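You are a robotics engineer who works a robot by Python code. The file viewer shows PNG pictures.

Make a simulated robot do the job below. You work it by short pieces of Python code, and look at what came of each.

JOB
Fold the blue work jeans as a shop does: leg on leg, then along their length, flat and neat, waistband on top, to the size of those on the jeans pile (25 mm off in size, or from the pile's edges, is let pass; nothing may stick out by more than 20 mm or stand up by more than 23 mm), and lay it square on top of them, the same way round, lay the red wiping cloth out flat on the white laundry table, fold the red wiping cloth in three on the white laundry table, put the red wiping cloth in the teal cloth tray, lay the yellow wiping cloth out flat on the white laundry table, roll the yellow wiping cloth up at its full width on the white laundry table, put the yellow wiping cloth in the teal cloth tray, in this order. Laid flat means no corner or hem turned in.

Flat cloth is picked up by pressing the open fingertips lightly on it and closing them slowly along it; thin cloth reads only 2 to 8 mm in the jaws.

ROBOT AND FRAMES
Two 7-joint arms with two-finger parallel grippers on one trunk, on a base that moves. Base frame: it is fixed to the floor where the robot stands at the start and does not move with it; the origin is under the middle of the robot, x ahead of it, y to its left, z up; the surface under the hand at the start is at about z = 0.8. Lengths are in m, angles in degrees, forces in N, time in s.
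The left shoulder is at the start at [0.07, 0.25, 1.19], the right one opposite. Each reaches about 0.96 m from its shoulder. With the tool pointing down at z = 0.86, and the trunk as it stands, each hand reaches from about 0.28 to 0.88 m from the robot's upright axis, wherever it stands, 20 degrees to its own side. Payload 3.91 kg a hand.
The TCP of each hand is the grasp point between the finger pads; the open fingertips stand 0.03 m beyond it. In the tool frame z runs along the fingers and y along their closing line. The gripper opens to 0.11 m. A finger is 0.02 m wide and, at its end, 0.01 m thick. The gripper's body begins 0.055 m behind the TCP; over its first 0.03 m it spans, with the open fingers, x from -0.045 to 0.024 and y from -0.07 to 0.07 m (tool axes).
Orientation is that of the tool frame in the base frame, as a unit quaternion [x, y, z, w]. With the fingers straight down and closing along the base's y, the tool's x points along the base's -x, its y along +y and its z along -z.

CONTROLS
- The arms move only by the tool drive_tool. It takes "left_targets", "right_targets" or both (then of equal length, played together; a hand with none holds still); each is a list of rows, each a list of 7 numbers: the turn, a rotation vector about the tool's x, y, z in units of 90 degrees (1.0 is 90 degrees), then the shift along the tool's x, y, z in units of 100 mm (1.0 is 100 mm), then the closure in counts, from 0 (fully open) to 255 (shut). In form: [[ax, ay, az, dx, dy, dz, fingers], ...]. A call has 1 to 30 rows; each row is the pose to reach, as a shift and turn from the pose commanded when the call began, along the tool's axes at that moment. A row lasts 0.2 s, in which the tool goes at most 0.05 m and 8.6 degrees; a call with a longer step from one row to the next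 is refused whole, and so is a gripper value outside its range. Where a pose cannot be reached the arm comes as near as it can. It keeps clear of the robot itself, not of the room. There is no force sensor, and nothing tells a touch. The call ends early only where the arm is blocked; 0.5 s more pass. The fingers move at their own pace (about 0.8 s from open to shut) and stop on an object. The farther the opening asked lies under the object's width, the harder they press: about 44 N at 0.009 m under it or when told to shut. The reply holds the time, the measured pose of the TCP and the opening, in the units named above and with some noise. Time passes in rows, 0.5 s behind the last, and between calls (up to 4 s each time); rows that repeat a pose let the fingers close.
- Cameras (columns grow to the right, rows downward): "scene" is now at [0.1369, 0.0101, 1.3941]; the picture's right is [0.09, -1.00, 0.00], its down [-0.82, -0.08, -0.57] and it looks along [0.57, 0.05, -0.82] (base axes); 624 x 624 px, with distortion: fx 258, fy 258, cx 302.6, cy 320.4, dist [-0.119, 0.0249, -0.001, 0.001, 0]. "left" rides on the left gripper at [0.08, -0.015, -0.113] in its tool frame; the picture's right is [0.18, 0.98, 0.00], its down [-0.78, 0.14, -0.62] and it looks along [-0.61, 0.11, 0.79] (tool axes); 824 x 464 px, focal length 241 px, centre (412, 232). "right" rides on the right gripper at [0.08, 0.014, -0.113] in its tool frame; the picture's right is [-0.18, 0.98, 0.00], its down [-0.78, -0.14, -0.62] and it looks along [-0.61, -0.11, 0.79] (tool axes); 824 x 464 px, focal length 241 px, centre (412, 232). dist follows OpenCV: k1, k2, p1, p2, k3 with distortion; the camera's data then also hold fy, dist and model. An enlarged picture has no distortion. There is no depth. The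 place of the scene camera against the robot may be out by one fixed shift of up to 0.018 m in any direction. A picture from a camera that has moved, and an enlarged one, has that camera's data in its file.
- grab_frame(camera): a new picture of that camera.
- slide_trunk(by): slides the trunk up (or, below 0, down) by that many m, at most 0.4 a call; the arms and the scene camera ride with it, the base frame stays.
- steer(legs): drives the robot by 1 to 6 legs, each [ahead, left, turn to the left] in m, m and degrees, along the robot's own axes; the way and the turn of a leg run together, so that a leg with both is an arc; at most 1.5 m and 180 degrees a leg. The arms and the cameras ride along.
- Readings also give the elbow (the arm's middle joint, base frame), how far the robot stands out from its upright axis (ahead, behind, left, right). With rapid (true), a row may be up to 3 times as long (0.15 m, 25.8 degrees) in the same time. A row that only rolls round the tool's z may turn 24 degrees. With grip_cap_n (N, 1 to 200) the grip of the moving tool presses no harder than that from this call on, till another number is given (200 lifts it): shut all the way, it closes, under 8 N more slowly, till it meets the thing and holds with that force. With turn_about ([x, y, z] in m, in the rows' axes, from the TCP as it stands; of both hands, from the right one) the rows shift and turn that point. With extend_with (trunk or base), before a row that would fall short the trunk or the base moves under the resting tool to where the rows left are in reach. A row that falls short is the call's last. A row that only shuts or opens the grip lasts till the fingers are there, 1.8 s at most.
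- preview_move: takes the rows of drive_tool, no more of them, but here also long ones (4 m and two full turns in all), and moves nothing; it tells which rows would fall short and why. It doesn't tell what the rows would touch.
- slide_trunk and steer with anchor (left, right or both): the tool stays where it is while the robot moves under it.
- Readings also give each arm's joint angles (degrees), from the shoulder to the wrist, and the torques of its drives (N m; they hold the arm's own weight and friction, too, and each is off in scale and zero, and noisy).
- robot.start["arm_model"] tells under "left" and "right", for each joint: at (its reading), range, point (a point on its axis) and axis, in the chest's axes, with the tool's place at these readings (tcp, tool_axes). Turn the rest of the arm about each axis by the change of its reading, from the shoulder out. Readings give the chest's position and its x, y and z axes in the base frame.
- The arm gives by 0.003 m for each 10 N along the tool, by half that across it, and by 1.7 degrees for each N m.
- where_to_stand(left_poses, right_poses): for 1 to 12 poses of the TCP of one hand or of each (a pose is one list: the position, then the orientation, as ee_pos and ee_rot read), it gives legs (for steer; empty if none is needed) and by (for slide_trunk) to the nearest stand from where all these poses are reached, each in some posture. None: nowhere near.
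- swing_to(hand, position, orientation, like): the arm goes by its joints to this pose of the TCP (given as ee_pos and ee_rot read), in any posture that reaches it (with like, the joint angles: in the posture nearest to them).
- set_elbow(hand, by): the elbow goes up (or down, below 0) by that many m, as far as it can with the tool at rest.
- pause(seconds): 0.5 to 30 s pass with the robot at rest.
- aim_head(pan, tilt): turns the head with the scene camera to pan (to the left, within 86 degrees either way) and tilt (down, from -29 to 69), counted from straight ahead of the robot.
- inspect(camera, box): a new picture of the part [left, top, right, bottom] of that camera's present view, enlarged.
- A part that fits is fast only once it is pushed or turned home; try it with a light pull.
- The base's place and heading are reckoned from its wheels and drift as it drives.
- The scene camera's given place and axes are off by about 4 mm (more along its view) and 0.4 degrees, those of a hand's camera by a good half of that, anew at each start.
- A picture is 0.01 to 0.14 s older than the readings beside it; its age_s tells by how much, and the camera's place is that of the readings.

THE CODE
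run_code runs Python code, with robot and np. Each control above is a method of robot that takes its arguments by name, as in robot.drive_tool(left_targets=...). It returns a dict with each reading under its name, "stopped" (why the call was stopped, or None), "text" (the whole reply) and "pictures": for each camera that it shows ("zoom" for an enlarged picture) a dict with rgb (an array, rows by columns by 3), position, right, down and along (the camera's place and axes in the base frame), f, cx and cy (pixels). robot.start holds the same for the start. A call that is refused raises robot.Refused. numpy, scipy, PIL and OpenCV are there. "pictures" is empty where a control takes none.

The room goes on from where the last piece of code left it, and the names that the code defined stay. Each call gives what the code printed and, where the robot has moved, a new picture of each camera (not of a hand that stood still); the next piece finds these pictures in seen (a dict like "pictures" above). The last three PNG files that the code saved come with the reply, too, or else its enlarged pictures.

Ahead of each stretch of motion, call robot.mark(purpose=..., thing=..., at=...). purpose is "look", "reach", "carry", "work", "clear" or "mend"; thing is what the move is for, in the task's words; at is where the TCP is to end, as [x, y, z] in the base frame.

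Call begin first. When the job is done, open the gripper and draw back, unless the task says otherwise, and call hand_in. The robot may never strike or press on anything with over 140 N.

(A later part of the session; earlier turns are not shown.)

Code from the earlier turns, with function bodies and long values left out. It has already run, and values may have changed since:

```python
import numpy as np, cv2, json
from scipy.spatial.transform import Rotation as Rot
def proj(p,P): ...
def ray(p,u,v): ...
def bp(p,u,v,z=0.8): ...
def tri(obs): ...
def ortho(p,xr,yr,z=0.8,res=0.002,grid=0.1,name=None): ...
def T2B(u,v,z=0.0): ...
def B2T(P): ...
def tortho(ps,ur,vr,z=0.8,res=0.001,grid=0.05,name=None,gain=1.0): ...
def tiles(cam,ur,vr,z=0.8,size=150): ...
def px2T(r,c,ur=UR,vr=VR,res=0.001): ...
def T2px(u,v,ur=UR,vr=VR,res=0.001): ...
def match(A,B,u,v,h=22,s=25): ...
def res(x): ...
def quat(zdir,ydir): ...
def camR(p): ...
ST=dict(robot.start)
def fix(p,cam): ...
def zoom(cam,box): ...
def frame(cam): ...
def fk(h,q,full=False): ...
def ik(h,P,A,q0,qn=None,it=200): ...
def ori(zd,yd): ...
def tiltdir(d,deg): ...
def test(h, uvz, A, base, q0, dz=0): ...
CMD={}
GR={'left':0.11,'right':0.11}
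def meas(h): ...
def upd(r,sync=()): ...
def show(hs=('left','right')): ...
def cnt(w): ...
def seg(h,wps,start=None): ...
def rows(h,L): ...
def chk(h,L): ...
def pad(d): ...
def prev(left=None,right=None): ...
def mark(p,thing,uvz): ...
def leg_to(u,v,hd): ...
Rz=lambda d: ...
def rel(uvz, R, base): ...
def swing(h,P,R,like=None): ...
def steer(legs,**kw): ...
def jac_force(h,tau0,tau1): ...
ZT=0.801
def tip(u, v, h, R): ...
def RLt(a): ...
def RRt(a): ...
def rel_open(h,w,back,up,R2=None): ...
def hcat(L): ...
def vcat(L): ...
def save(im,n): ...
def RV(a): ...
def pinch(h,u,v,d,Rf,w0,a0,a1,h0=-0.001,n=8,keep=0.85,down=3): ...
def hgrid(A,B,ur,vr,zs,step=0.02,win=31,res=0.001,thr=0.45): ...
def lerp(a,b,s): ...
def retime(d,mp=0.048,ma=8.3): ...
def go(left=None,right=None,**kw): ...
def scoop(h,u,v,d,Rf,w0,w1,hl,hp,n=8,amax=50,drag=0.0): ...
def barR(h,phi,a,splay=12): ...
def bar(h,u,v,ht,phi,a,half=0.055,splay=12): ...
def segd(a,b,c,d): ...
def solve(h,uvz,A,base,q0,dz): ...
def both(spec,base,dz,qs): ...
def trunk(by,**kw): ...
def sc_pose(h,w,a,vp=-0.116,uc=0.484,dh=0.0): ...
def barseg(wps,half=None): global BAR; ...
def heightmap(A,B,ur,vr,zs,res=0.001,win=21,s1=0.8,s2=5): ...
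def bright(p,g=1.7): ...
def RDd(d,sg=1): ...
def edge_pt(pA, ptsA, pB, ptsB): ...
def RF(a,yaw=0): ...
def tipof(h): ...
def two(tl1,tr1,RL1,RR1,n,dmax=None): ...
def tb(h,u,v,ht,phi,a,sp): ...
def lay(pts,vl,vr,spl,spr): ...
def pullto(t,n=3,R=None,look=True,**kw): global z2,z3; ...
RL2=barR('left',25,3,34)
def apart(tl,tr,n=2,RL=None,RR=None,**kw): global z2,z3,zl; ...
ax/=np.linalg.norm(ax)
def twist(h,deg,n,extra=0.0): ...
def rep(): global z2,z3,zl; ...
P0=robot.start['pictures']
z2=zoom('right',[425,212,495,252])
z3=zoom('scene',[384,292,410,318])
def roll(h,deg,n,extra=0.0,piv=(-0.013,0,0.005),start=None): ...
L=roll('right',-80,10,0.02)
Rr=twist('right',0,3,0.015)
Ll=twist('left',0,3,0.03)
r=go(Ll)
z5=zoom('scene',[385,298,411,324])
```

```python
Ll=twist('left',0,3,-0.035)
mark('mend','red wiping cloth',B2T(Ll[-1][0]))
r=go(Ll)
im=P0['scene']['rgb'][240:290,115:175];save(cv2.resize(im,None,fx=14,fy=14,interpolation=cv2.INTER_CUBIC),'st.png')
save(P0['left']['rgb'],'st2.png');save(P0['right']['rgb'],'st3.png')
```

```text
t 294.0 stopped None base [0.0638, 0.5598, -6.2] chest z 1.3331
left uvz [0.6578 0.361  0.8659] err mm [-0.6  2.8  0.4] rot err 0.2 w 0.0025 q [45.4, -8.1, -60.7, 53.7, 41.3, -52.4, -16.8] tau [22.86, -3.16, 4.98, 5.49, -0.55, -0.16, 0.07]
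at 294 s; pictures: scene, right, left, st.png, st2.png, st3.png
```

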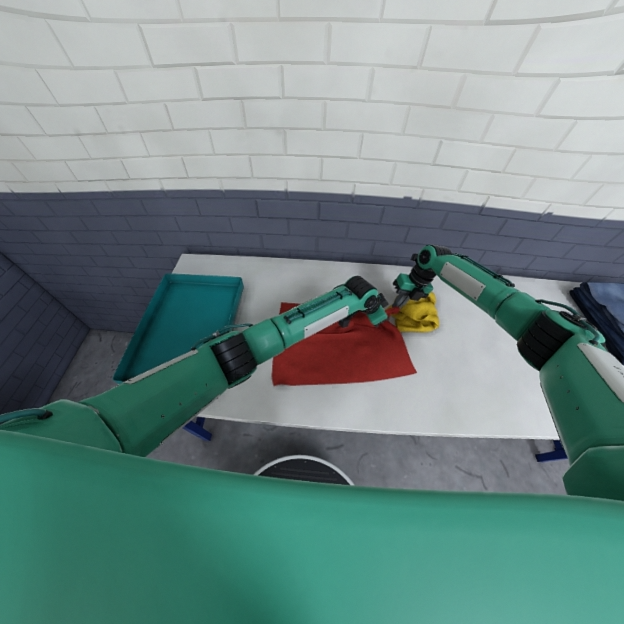

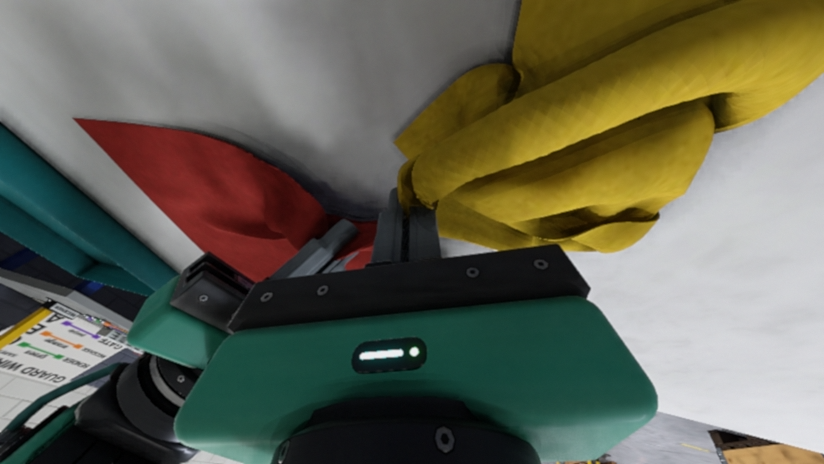

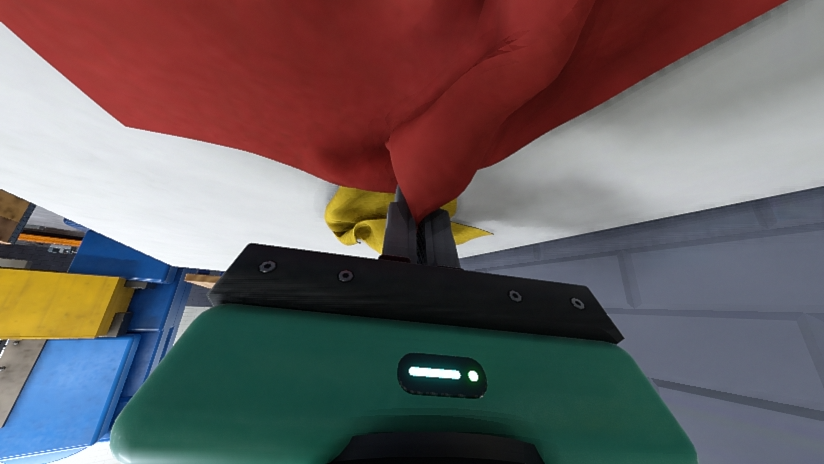

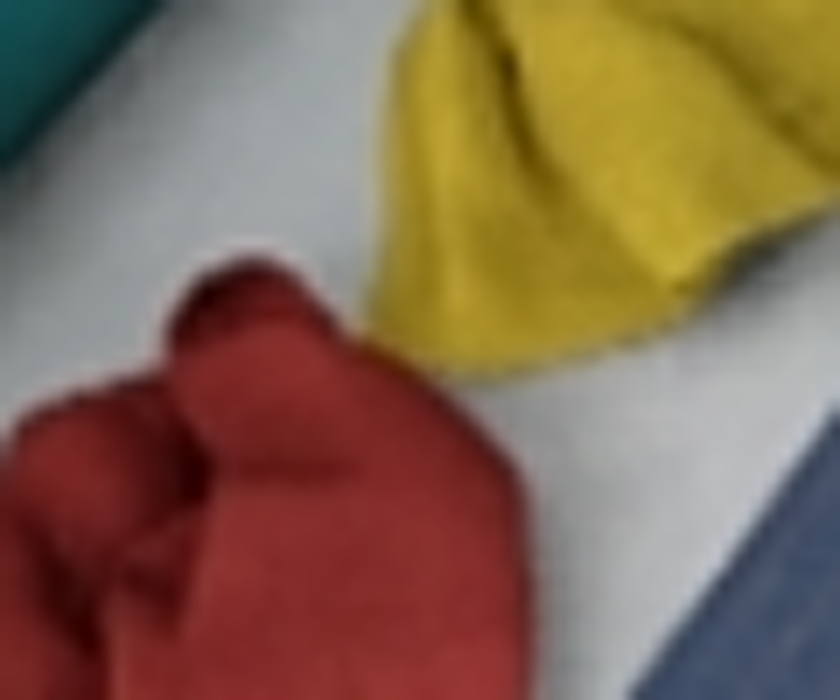

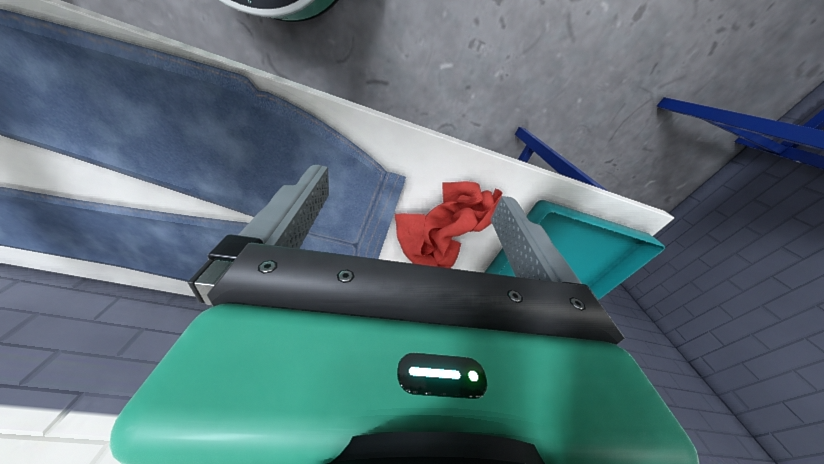

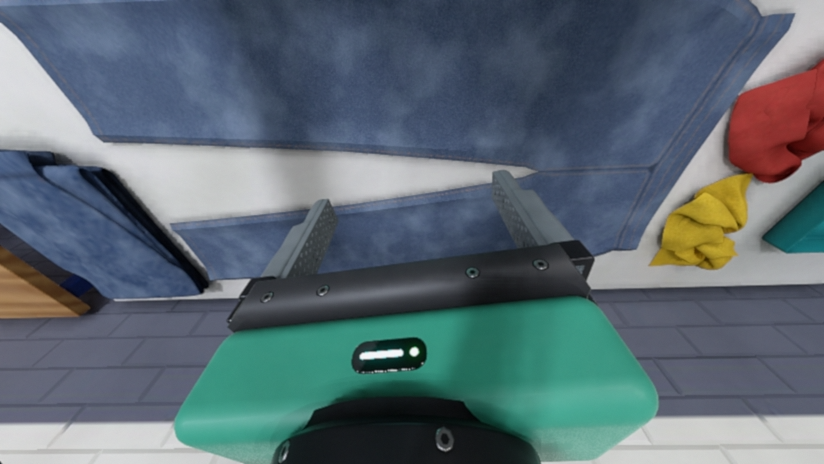

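```python
L=roll('right',80,10,-0.012)
P,R,_=L[-1]
L+=seg('right',[(2,None,None,0.035),(2,B2T(P-0.016*R[:,0]+0.002*R[:,2]),None,0.035)],start=L[-1])
r=prev(right=L)
if 'every row' in r['text']:
    mark('mend','yellow wiping cloth',B2T(L[-1][0]))
    r=go(right=L);rep()
```

```text
{'right': (np.float64(0.0111), np.float64(8.0))} 14
every row is in reach
t 302.2 stopped None base [0.0638, 0.5598, -6.2] chest z 1.3367
right uvz [0.6901 0.2948 0.8692] err mm [-0.2 -5.2 -0.1] rot err 0.3 w 0.0349 q [60.2, 32.4, -77.5, 58.2, 86.9, -72.4, -87.4] tau [26.01, 4.81, 7.21, 1.01, 0.06, -0.31, -0.2]
FR [ 4.4  0.4 -2.8] 5.3 FL [-1.2  1.3  1.1] 2.1
at 302 s; pictures: scene, right, zl.png, z3.png, z2.png
```

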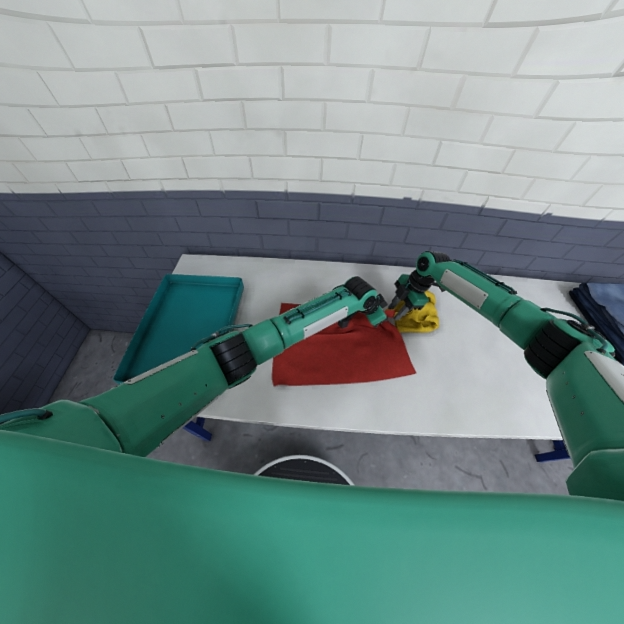

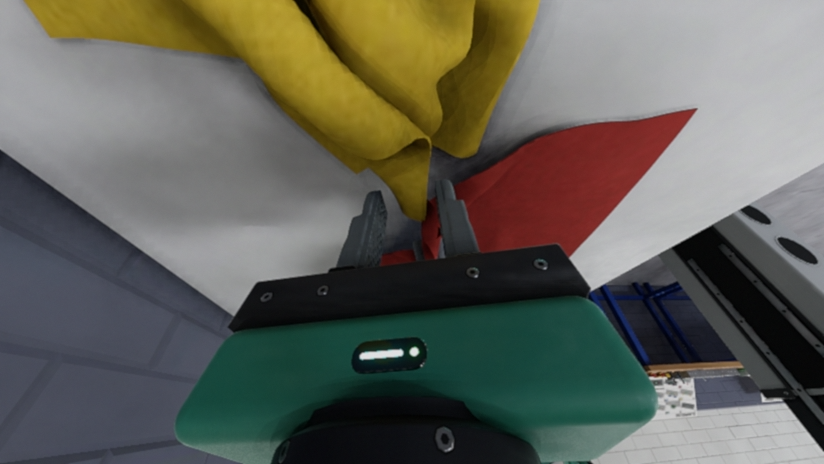

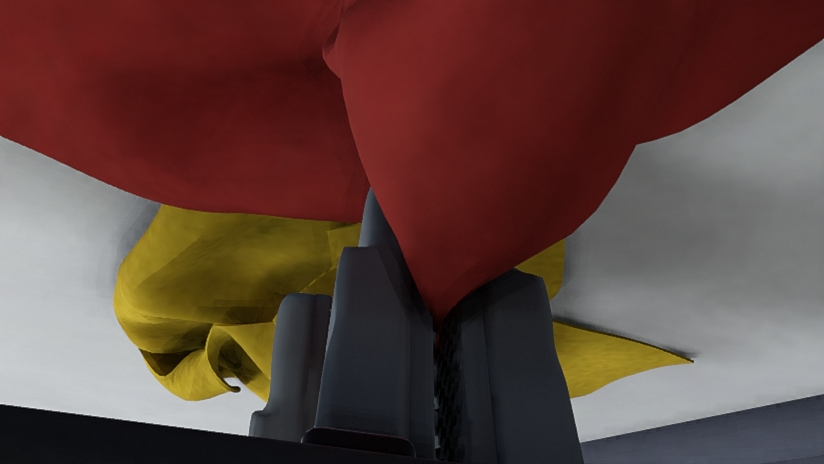

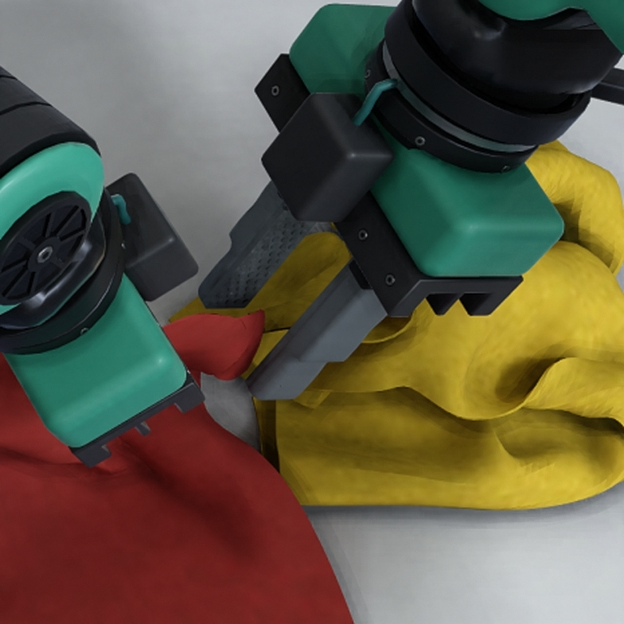

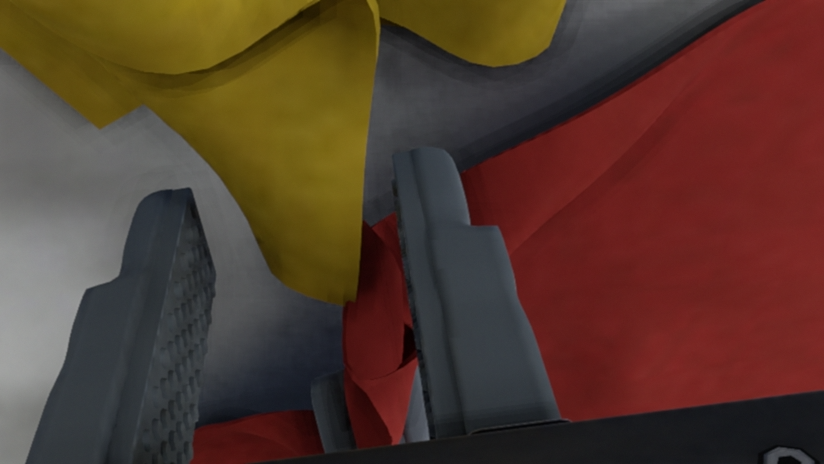

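```python
for h in('left','right'): CMD[h]=meas(h)
X3,e3=tri([(z2,348,302),(z3,264,314)])
P,R=meas('right');print(R.T@(X3-P),e3,B2T(X3))
z4=zoom('right',[390,195,460,235]);save(z4['rgb'],'z4.png')
```

```text
[-0.00386034  0.00488505  0.00916185] [0.00012333178863863282, 0.00012333178863881426] [0.68343045 0.2991786  0.86146664]
at 302 s; pictures: z4.png
```

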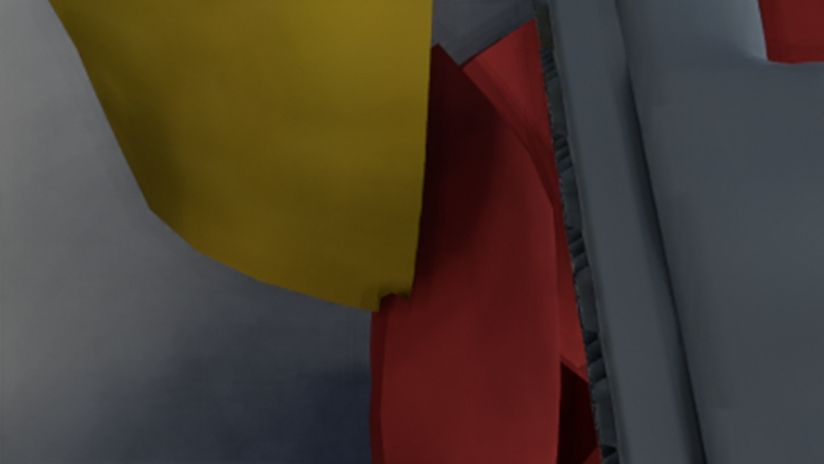

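```python
P,R=CMD['right'];P1=P+0.004*R[:,1]-0.003*R[:,0]
mark('mend','yellow wiping cloth',B2T(P1))
r=go(right=seg('right',[(1,B2T(P1),None,0.0),(3,None,None,0.0)]))
tauR=np.array(ST['right_joint torques']);tauL=np.array(ST['left_joint torques'])
Ll=twist('left',0,4,0.035)
mark('mend','red wiping cloth',B2T(Ll[-1][0]))
r=go(Ll);rep()
z5=zoom('scene',[383,298,409,324]);save(z5['rgb'],'z5.png')
```

```text
t 303.1 stopped None base [0.0638, 0.5598, -6.2] chest z 1.3367
right uvz [0.6839 0.2973 0.8701] err mm [-1.5  1.   0.1] rot err 0.1 w 0.0024 q [59.9, 33.1, -77.5, 59.9, 86.7, -72.3, -86.4] tau [24.96, 3.0, 7.68, 1.86, 0.45, -0.22, -0.2]
t 304.4 stopped None base [0.0638, 0.5598, -6.2] chest z 1.3367
left uvz [0.64   0.3845 0.8636] err mm [ 2.3 -5.   2.8] rot err 0.6 w 0.0027 q [42.3, -3.4, -60.9, 61.8, 39.4, -53.6, -14.4] tau [16.54, 2.59, 2.63, 4.17, -0.16, -2.9, -0.03]
FR [-11.5  18.2  -1.2] 21.6 FL [ 14.3 -22.2   0.1] 26.4
at 304 s; pictures: scene, right, left, z3.png, z2.png, z5.png
```

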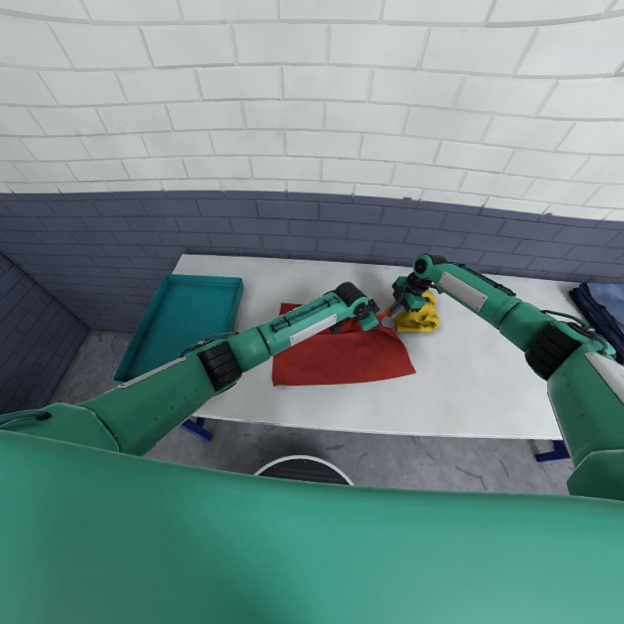

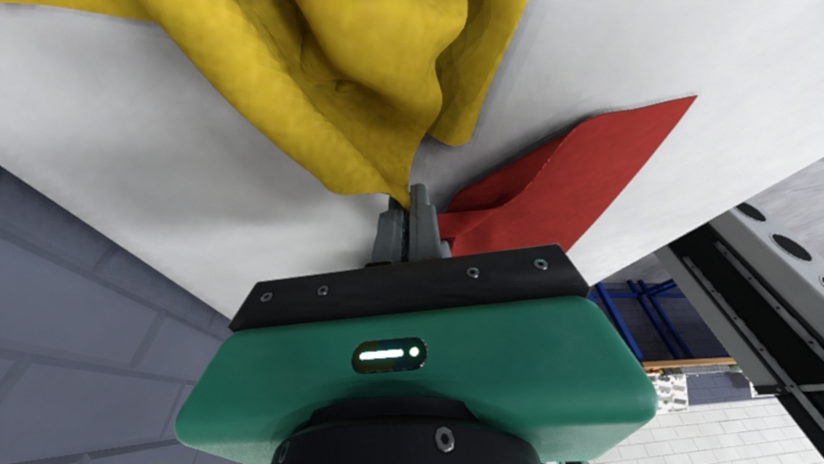

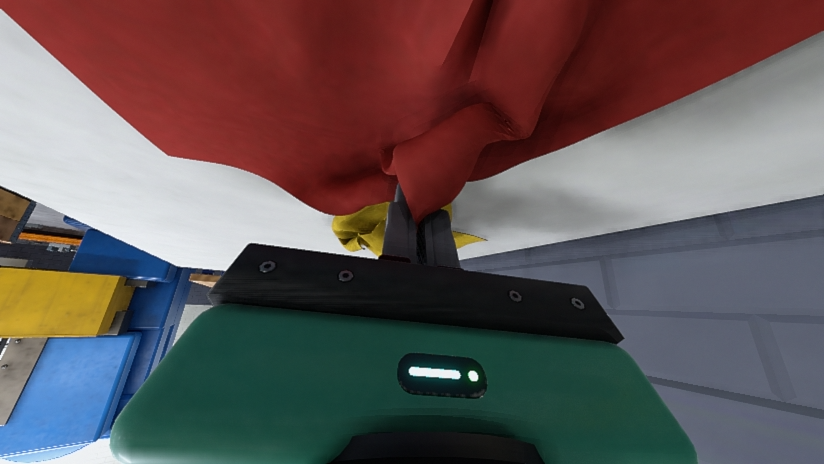

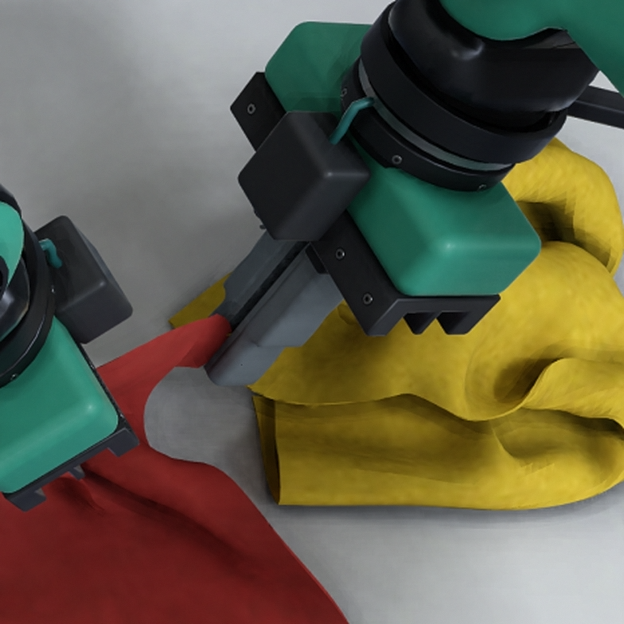

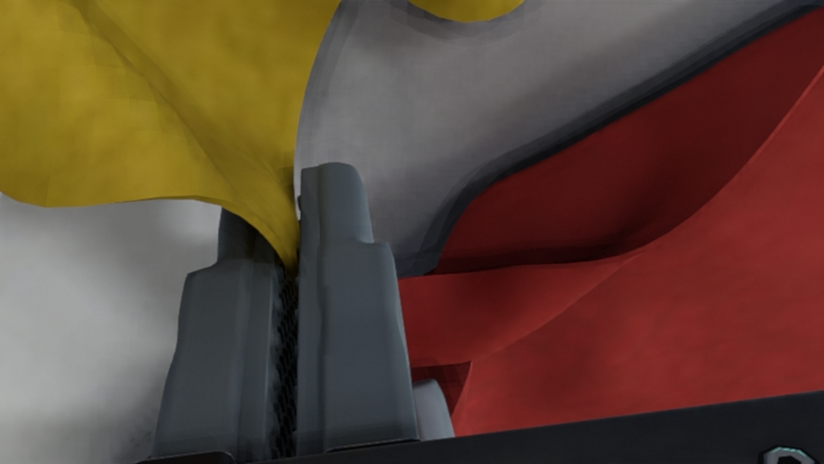

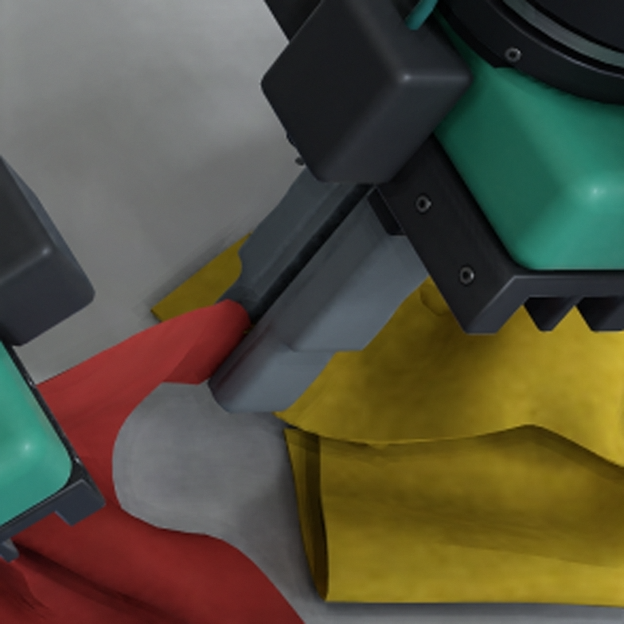

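```python
Ll=twist('left',0,3,0.015);Rr=twist('right',0,3,0.015)
mark('mend','yellow wiping cloth',B2T(Rr[-1][0]))
r=go(Ll,Rr);rep()
z5=zoom('scene',[383,298,409,324]);save(z5['rgb'],'z5.png')
```

```text
t 305.6 stopped None base [0.0638, 0.5598, -6.2] chest z 1.3367
left uvz [0.6338 0.3896 0.8633] err mm [  4.9 -11.9   4.7] rot err 1.7 w 0.0027 q [41.3, -2.2, -60.8, 64.2, 38.7, -53.3, -13.6] tau [8.14, 13.1, 0.05, 1.36, -0.22, -6.85, -0.16]
right uvz [0.6865 0.303  0.8688] err mm [-7.7 18.6 -3.5] rot err 2.3 w 0.0019 q [59.8, 32.0, -77.0, 58.0, 88.2, -73.3, -89.0] tau [38.76, 32.35, 11.42, -15.89, -7.7, 2.18, 0.0]
FR [-27.4  38.8  -1.6] 47.5 FL [ 33.2 -44.5  -1.2] 55.6
at 306 s; pictures: scene, right, left, z3.png, z2.png, z5.png
```

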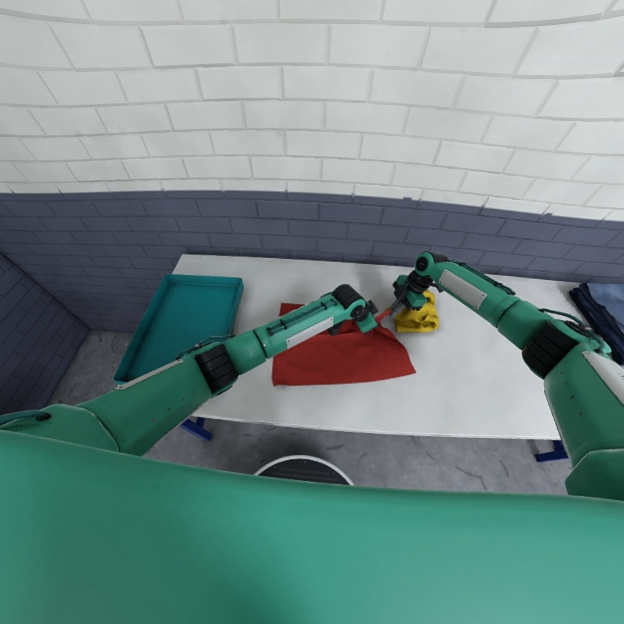

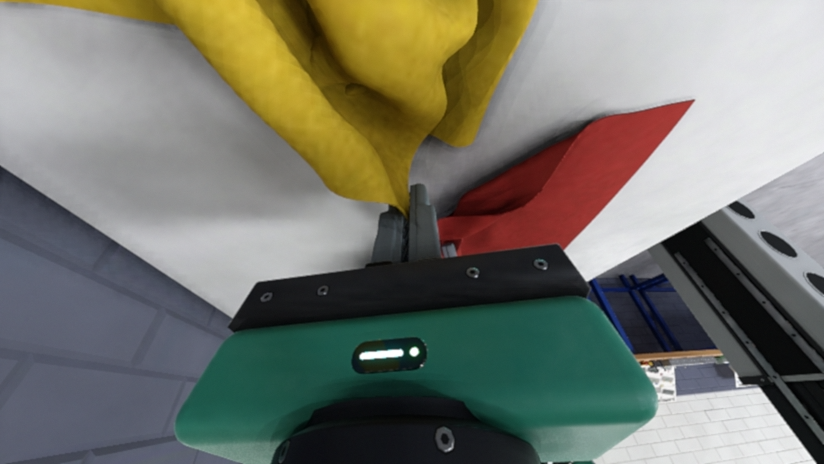

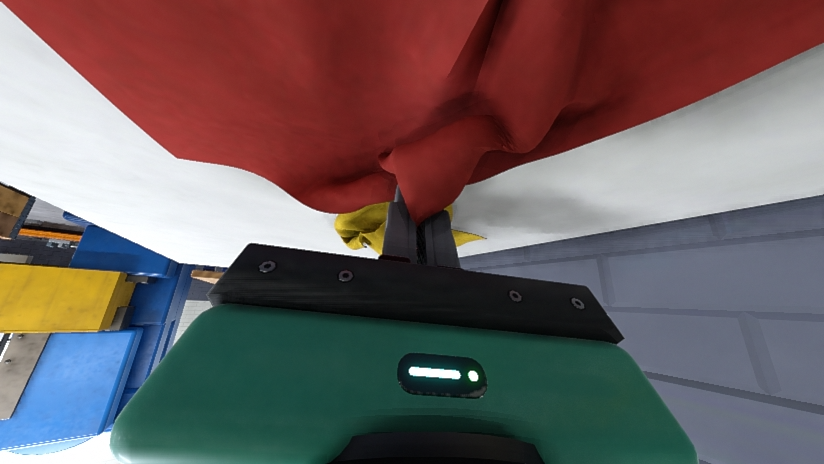

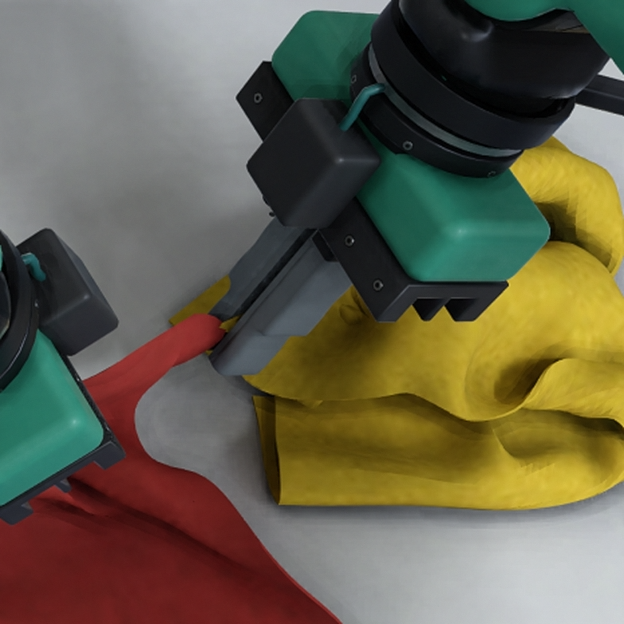

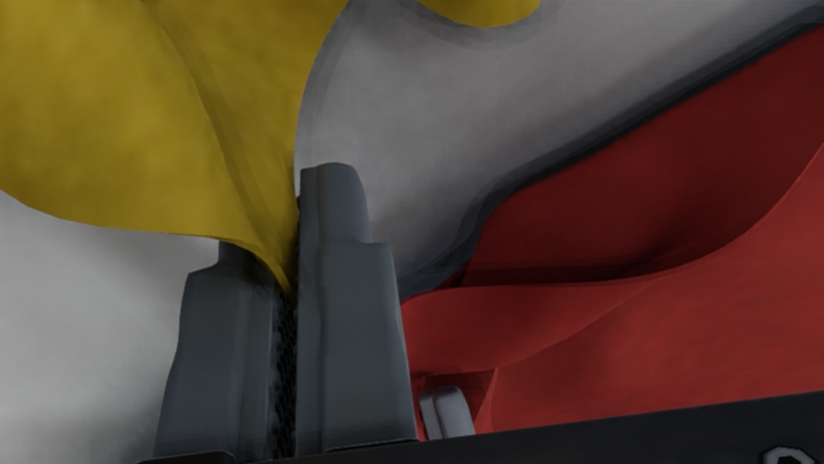

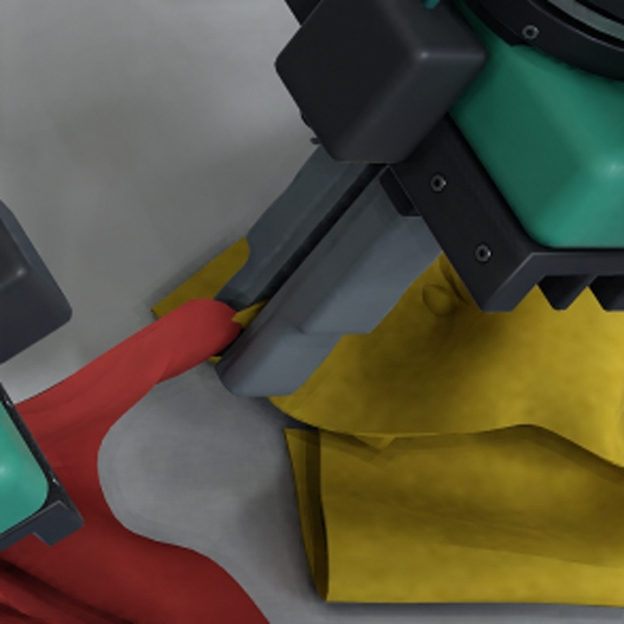

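```python
Ll=twist('left',0,2,0.01);Rr=twist('right',0,2,0.01)
mark('mend','yellow wiping cloth',B2T(Rr[-1][0]))
r=go(Ll,Rr);rep()
z5=zoom('scene',[381,298,407,324]);save(z5['rgb'],'z5.png')
```

```text
t 306.8 stopped None base [0.0638, 0.5598, -6.2] chest z 1.3363
left uvz [0.6303 0.3948 0.864 ] err mm [  7.2 -14.7   6.9] rot err 2.2 w 0.0029 q [41.0, -0.8, -61.8, 66.0, 38.9, -52.6, -12.5] tau [4.27, 17.68, -2.18, -0.52, 0.04, -8.97, -0.22]
right uvz [0.6887 0.2997 0.868 ] err mm [-11.3  23.3  -5.8] rot err 2.7 w 0.0019 q [59.9, 31.4, -76.7, 56.3, 88.6, -73.9, -90.6] tau [43.34, 39.29, 12.54, -18.76, -9.25, 3.06, 0.11]
FR [-32.3  47.6  -5.2] 57.7 FL [ 40.  -52.8   0.5] 66.2
at 307 s; pictures: scene, right, left, z3.png, z2.png, z5.png
```

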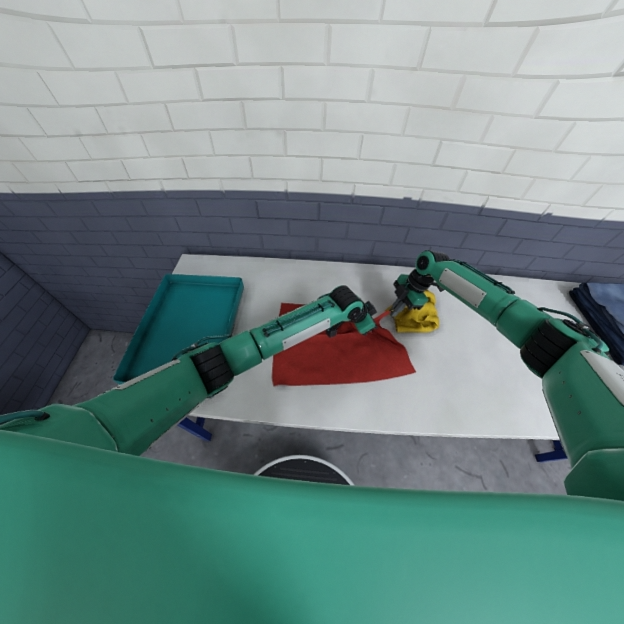

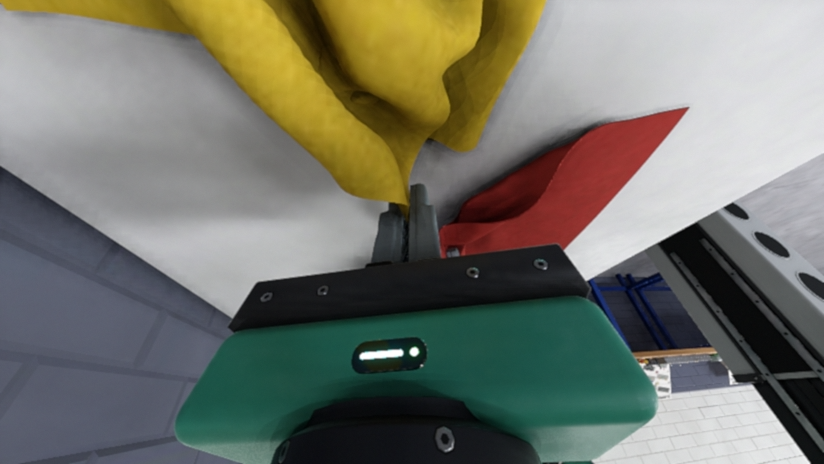

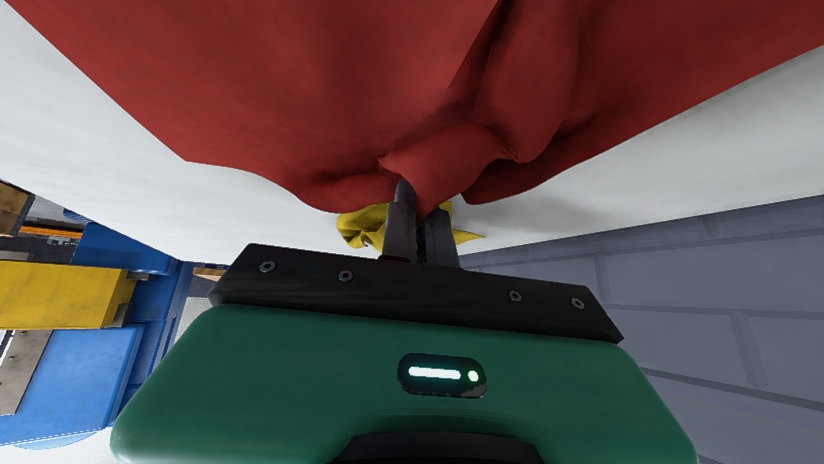

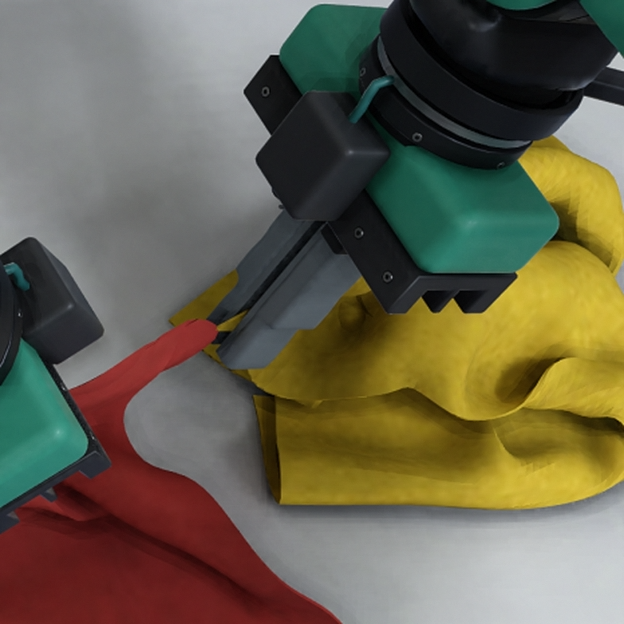

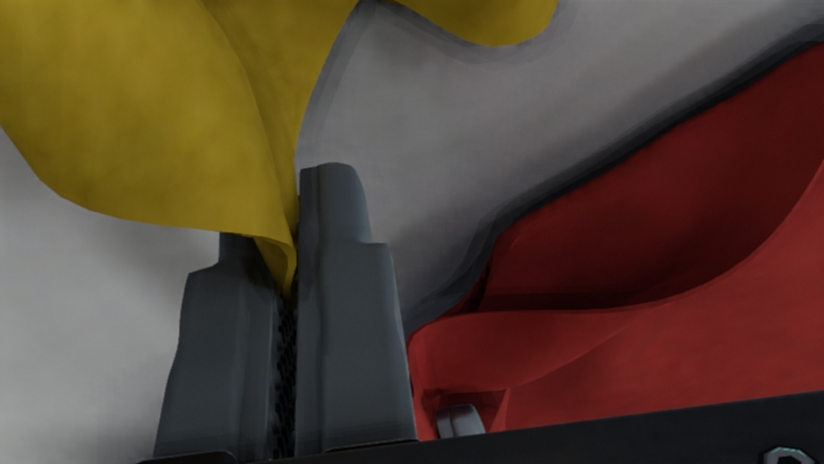

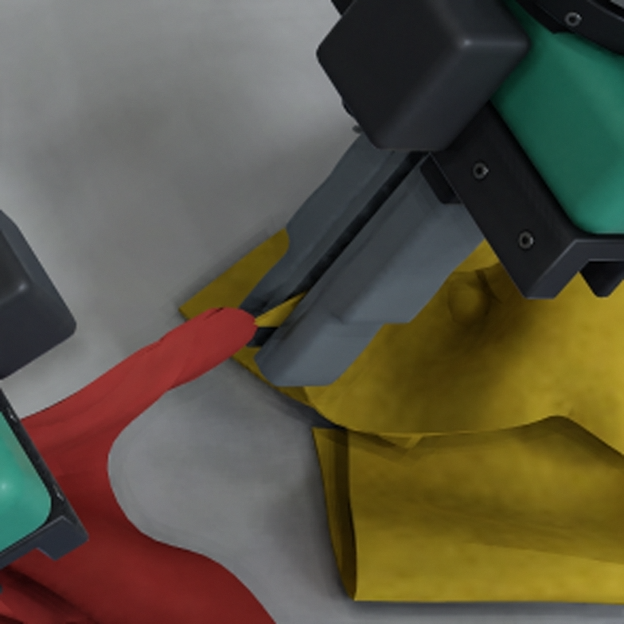

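```python
Ll=twist('left',0,1,0.014);Rr=twist('right',0,1,0.014)
mark('mend','yellow wiping cloth',B2T(Rr[-1][0]))
r=go(Ll,Rr);rep()
z5=zoom('scene',[381,298,407,324]);save(z5['rgb'],'z5.png')
```

```text
t 307.9 stopped None base [0.0638, 0.5598, -6.2] chest z 1.3363
left uvz [0.6246 0.4043 0.8633] err mm [  9.7 -16.2   8.3] rot err 2.7 w 0.0024 q [39.9, 0.9, -61.8, 68.7, 38.2, -52.6, -12.0] tau [1.73, 21.55, -3.27, -1.63, 0.12, -10.55, -0.18]
right uvz [0.6955 0.2917 0.8687] err mm [-12.7  26.4  -7.2] rot err 3.4 w 0.0019 q [60.2, 30.8, -76.0, 53.3, 89.5, -74.8, -93.1] tau [45.54, 43.67, 12.37, -21.02, -10.72, 4.15, 0.07]
FR [-37.7  53.4  -4.5] 65.5 FL [ 45.1 -59.7   0.9] 74.9
at 308 s; pictures: scene, right, left, z3.png, z2.png, z5.png
```

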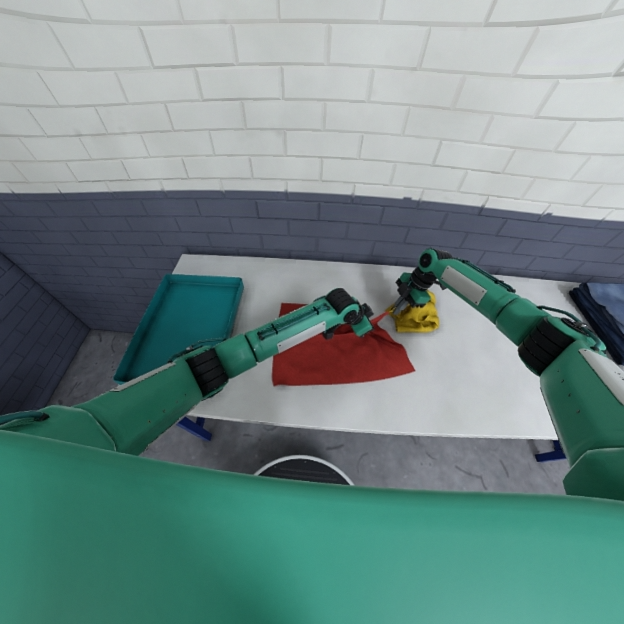

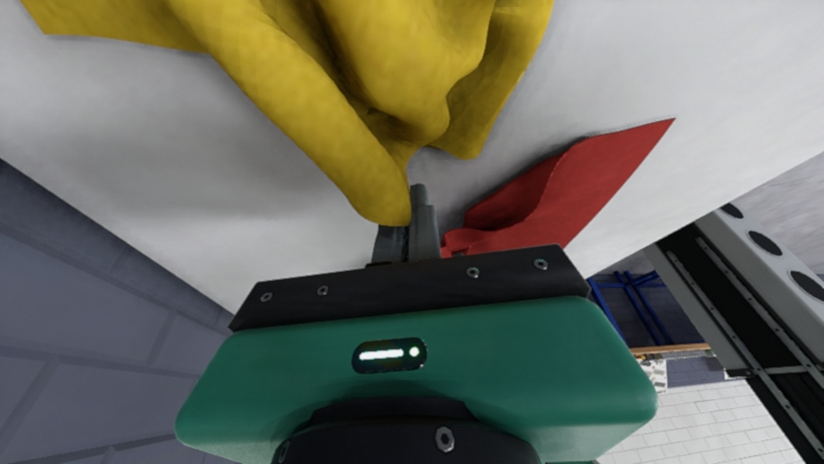

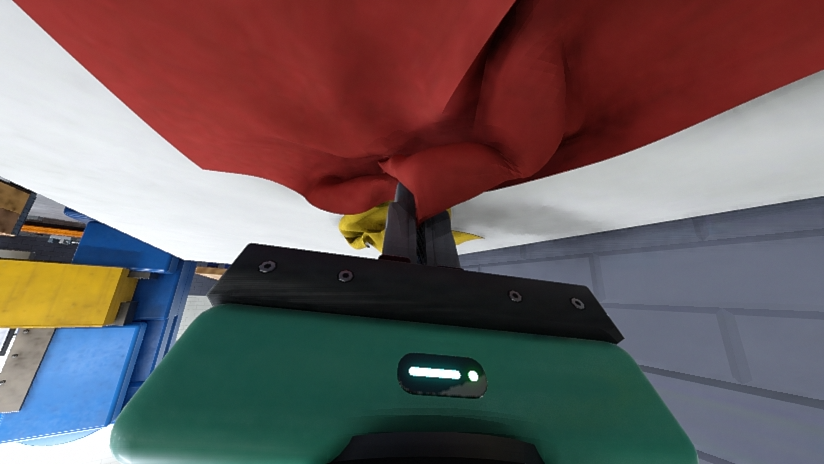

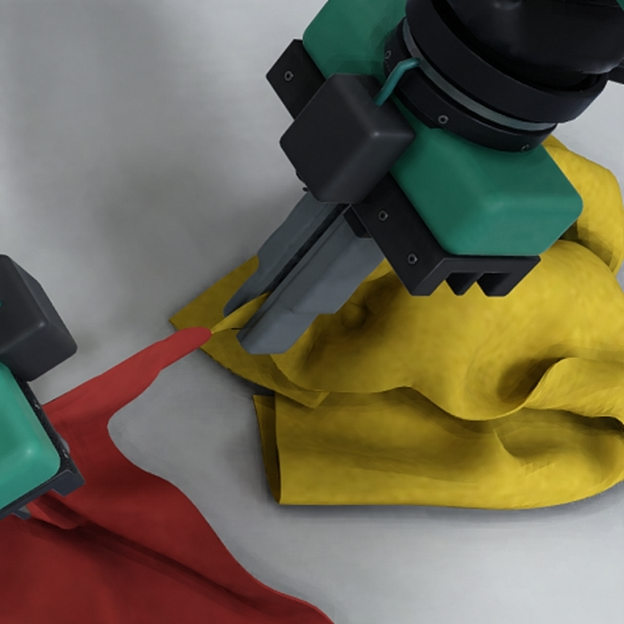

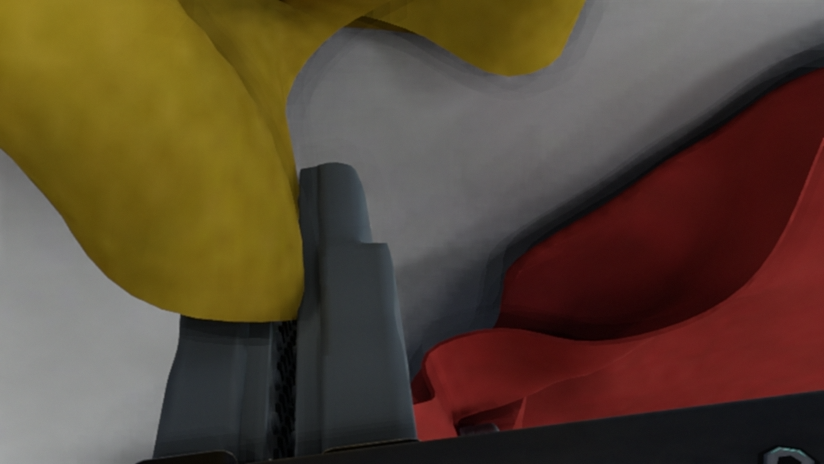

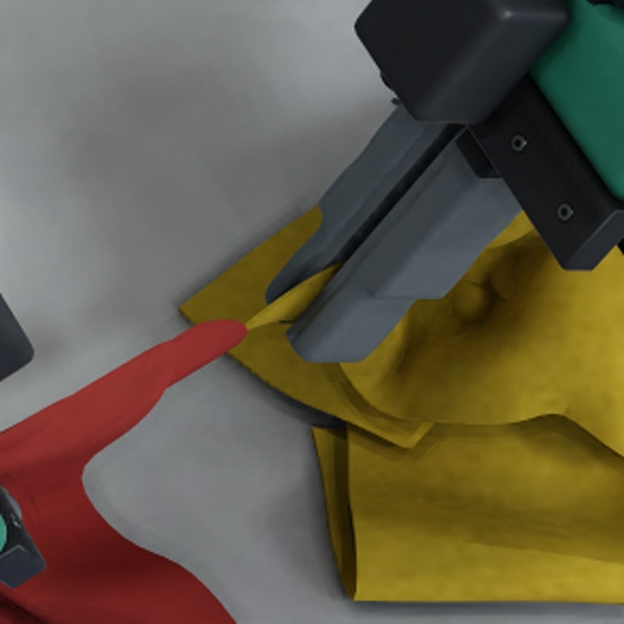

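```python
print(tipof('left'),tipof('right'))
RR2=barR('right',10,0,16)
tl=(0.648,0.365,0.022);tr=(0.69,0.285,0.03)
mark('mend','red wiping cloth',tip(0.63,0.42,0.10,RL2))
Ll=seg('left',[(5,tip(*tl,RL2),RL2,None),(3,None,None,0.045),(2,tip(0.638,0.385,0.06,RL2),RL2,0.05),(2,tip(0.62,0.44,0.11,RL2),RL2,0.05)])
Rr=seg('right',[(5,tip(*tr,RR2),RR2,None)])
r=prev(Ll,Rr)
if 'every row' in r['text']:
    r=go(Ll,Rr)
    A=tiles('scene',(0.3,0.95),(0.05,0.9),size=150)
    tortho(A,(0.3,0.95),(0.05,0.9),ZT+0.002,0.001,0.05,'o.png',gain=1.2)
    zl=zoom('left',[230,30,590,232]);save(zl['rgb'],'zl.png')
```

```text
[0.62318408 0.40588068 0.83017833] [0.70552708 0.27299686 0.84704238]
{'left': (np.float64(0.0435), np.float64(0.0)), 'right': (np.float64(0.0052), np.float64(1.6))} 12
every row is in reach
t 321.8 stopped None base [0.0638, 0.5598, -6.2] chest z 1.3351
left uvz [0.6114 0.4551 0.9351] err mm [-0.3  0.5 -0.7] rot err 0.5 w 0.0505 q [41.6, 8.6, -58.9, 84.7, 41.3, -65.8, -8.7] tau [21.76, -3.73, 6.23, 7.07, -0.26, 0.74, 0.1]
right uvz [0.693  0.2767 0.8598] err mm [ 1.6 -0.1 -0. ] rot err 0.4 w 0.0019 q [59.3, 34.1, -77.6, 58.1, 87.8, -69.2, -81.8] tau [24.71, 6.09, 6.59, 1.69, 0.01, -0.23, -0.17]
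at 322 s; pictures: scene, right, left, o.png, zl.png
```

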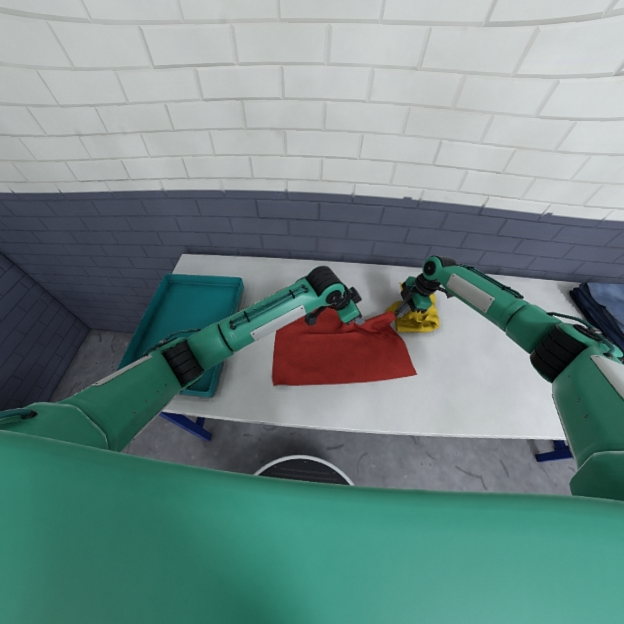

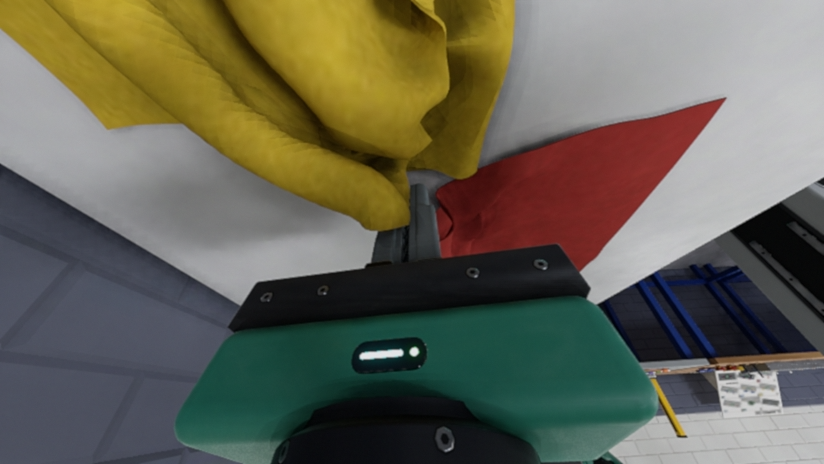

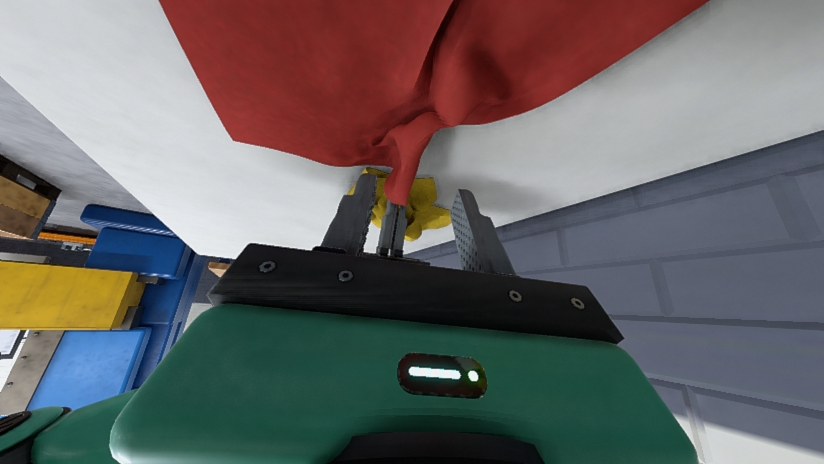

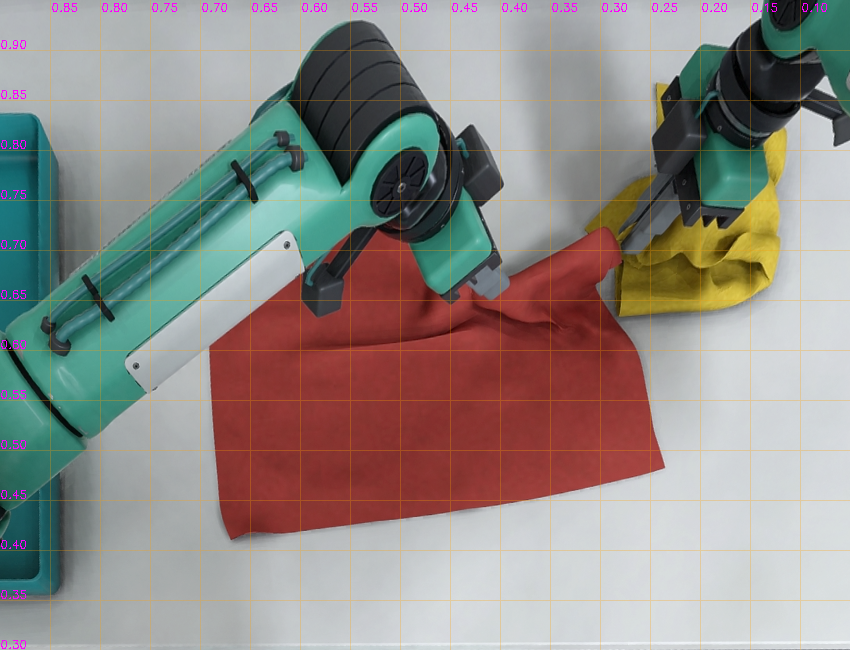

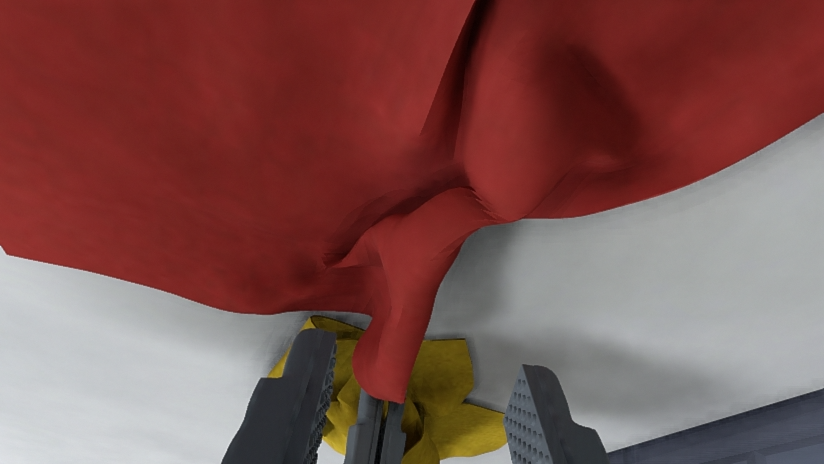

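```python
RL3=barR('left',9,0,20)
mark('mend','red wiping cloth',tip(0.535,0.33,0.0,RL3))
Ll=seg('left',[(4,tip(0.54,0.345,0.04,RL3),RL3,0.07),(2,tip(0.535,0.33,0.001,RL3),RL3,0.07)])
Rr=seg('right',[(6,None,None,None),(5,tip(0.765,0.245,0.035,RR2),RR2,None)])
r=prev(Ll,Rr)
if 'every row' in r['text']:
    r=go(Ll,Rr)
    A=tiles('scene',(0.3,0.95),(0.05,0.9),size=150)
    tortho(A,(0.3,0.95),(0.05,0.9),ZT+0.002,0.001,0.05,'o.png',gain=1.2)
    z3=zoom('scene',[330,260,440,370]);save(z3['rgb'],'z3.png')
```

```text
{'left': (np.float64(0.046), np.float64(5.3)), 'right': (np.float64(0.0247), np.float64(0.0))} 11
every row is in reach
t 325.1 stopped None base [0.0638, 0.5598, -6.2] chest z 1.3353
left uvz [0.5332 0.3393 0.8325] err mm [-0.2 -0.8  2.3] rot err 0.4 w 0.0696 q [42.6, -8.8, -70.8, 61.5, 43.4, -67.5, -19.0] tau [16.18, -6.13, 2.72, 5.11, -0.21, -0.23, 0.03]
right uvz [0.7663 0.2376 0.8645] err mm [-0.1  0.8 -0.3] rot err 0.4 w 0.0019 q [64.9, 18.8, -73.8, 21.2, 90.3, -73.6, -103.8] tau [28.98, 4.05, 2.98, 0.49, 0.02, -0.05, -0.09]
at 325 s; pictures: scene, right, left, o.png, z3.png
```

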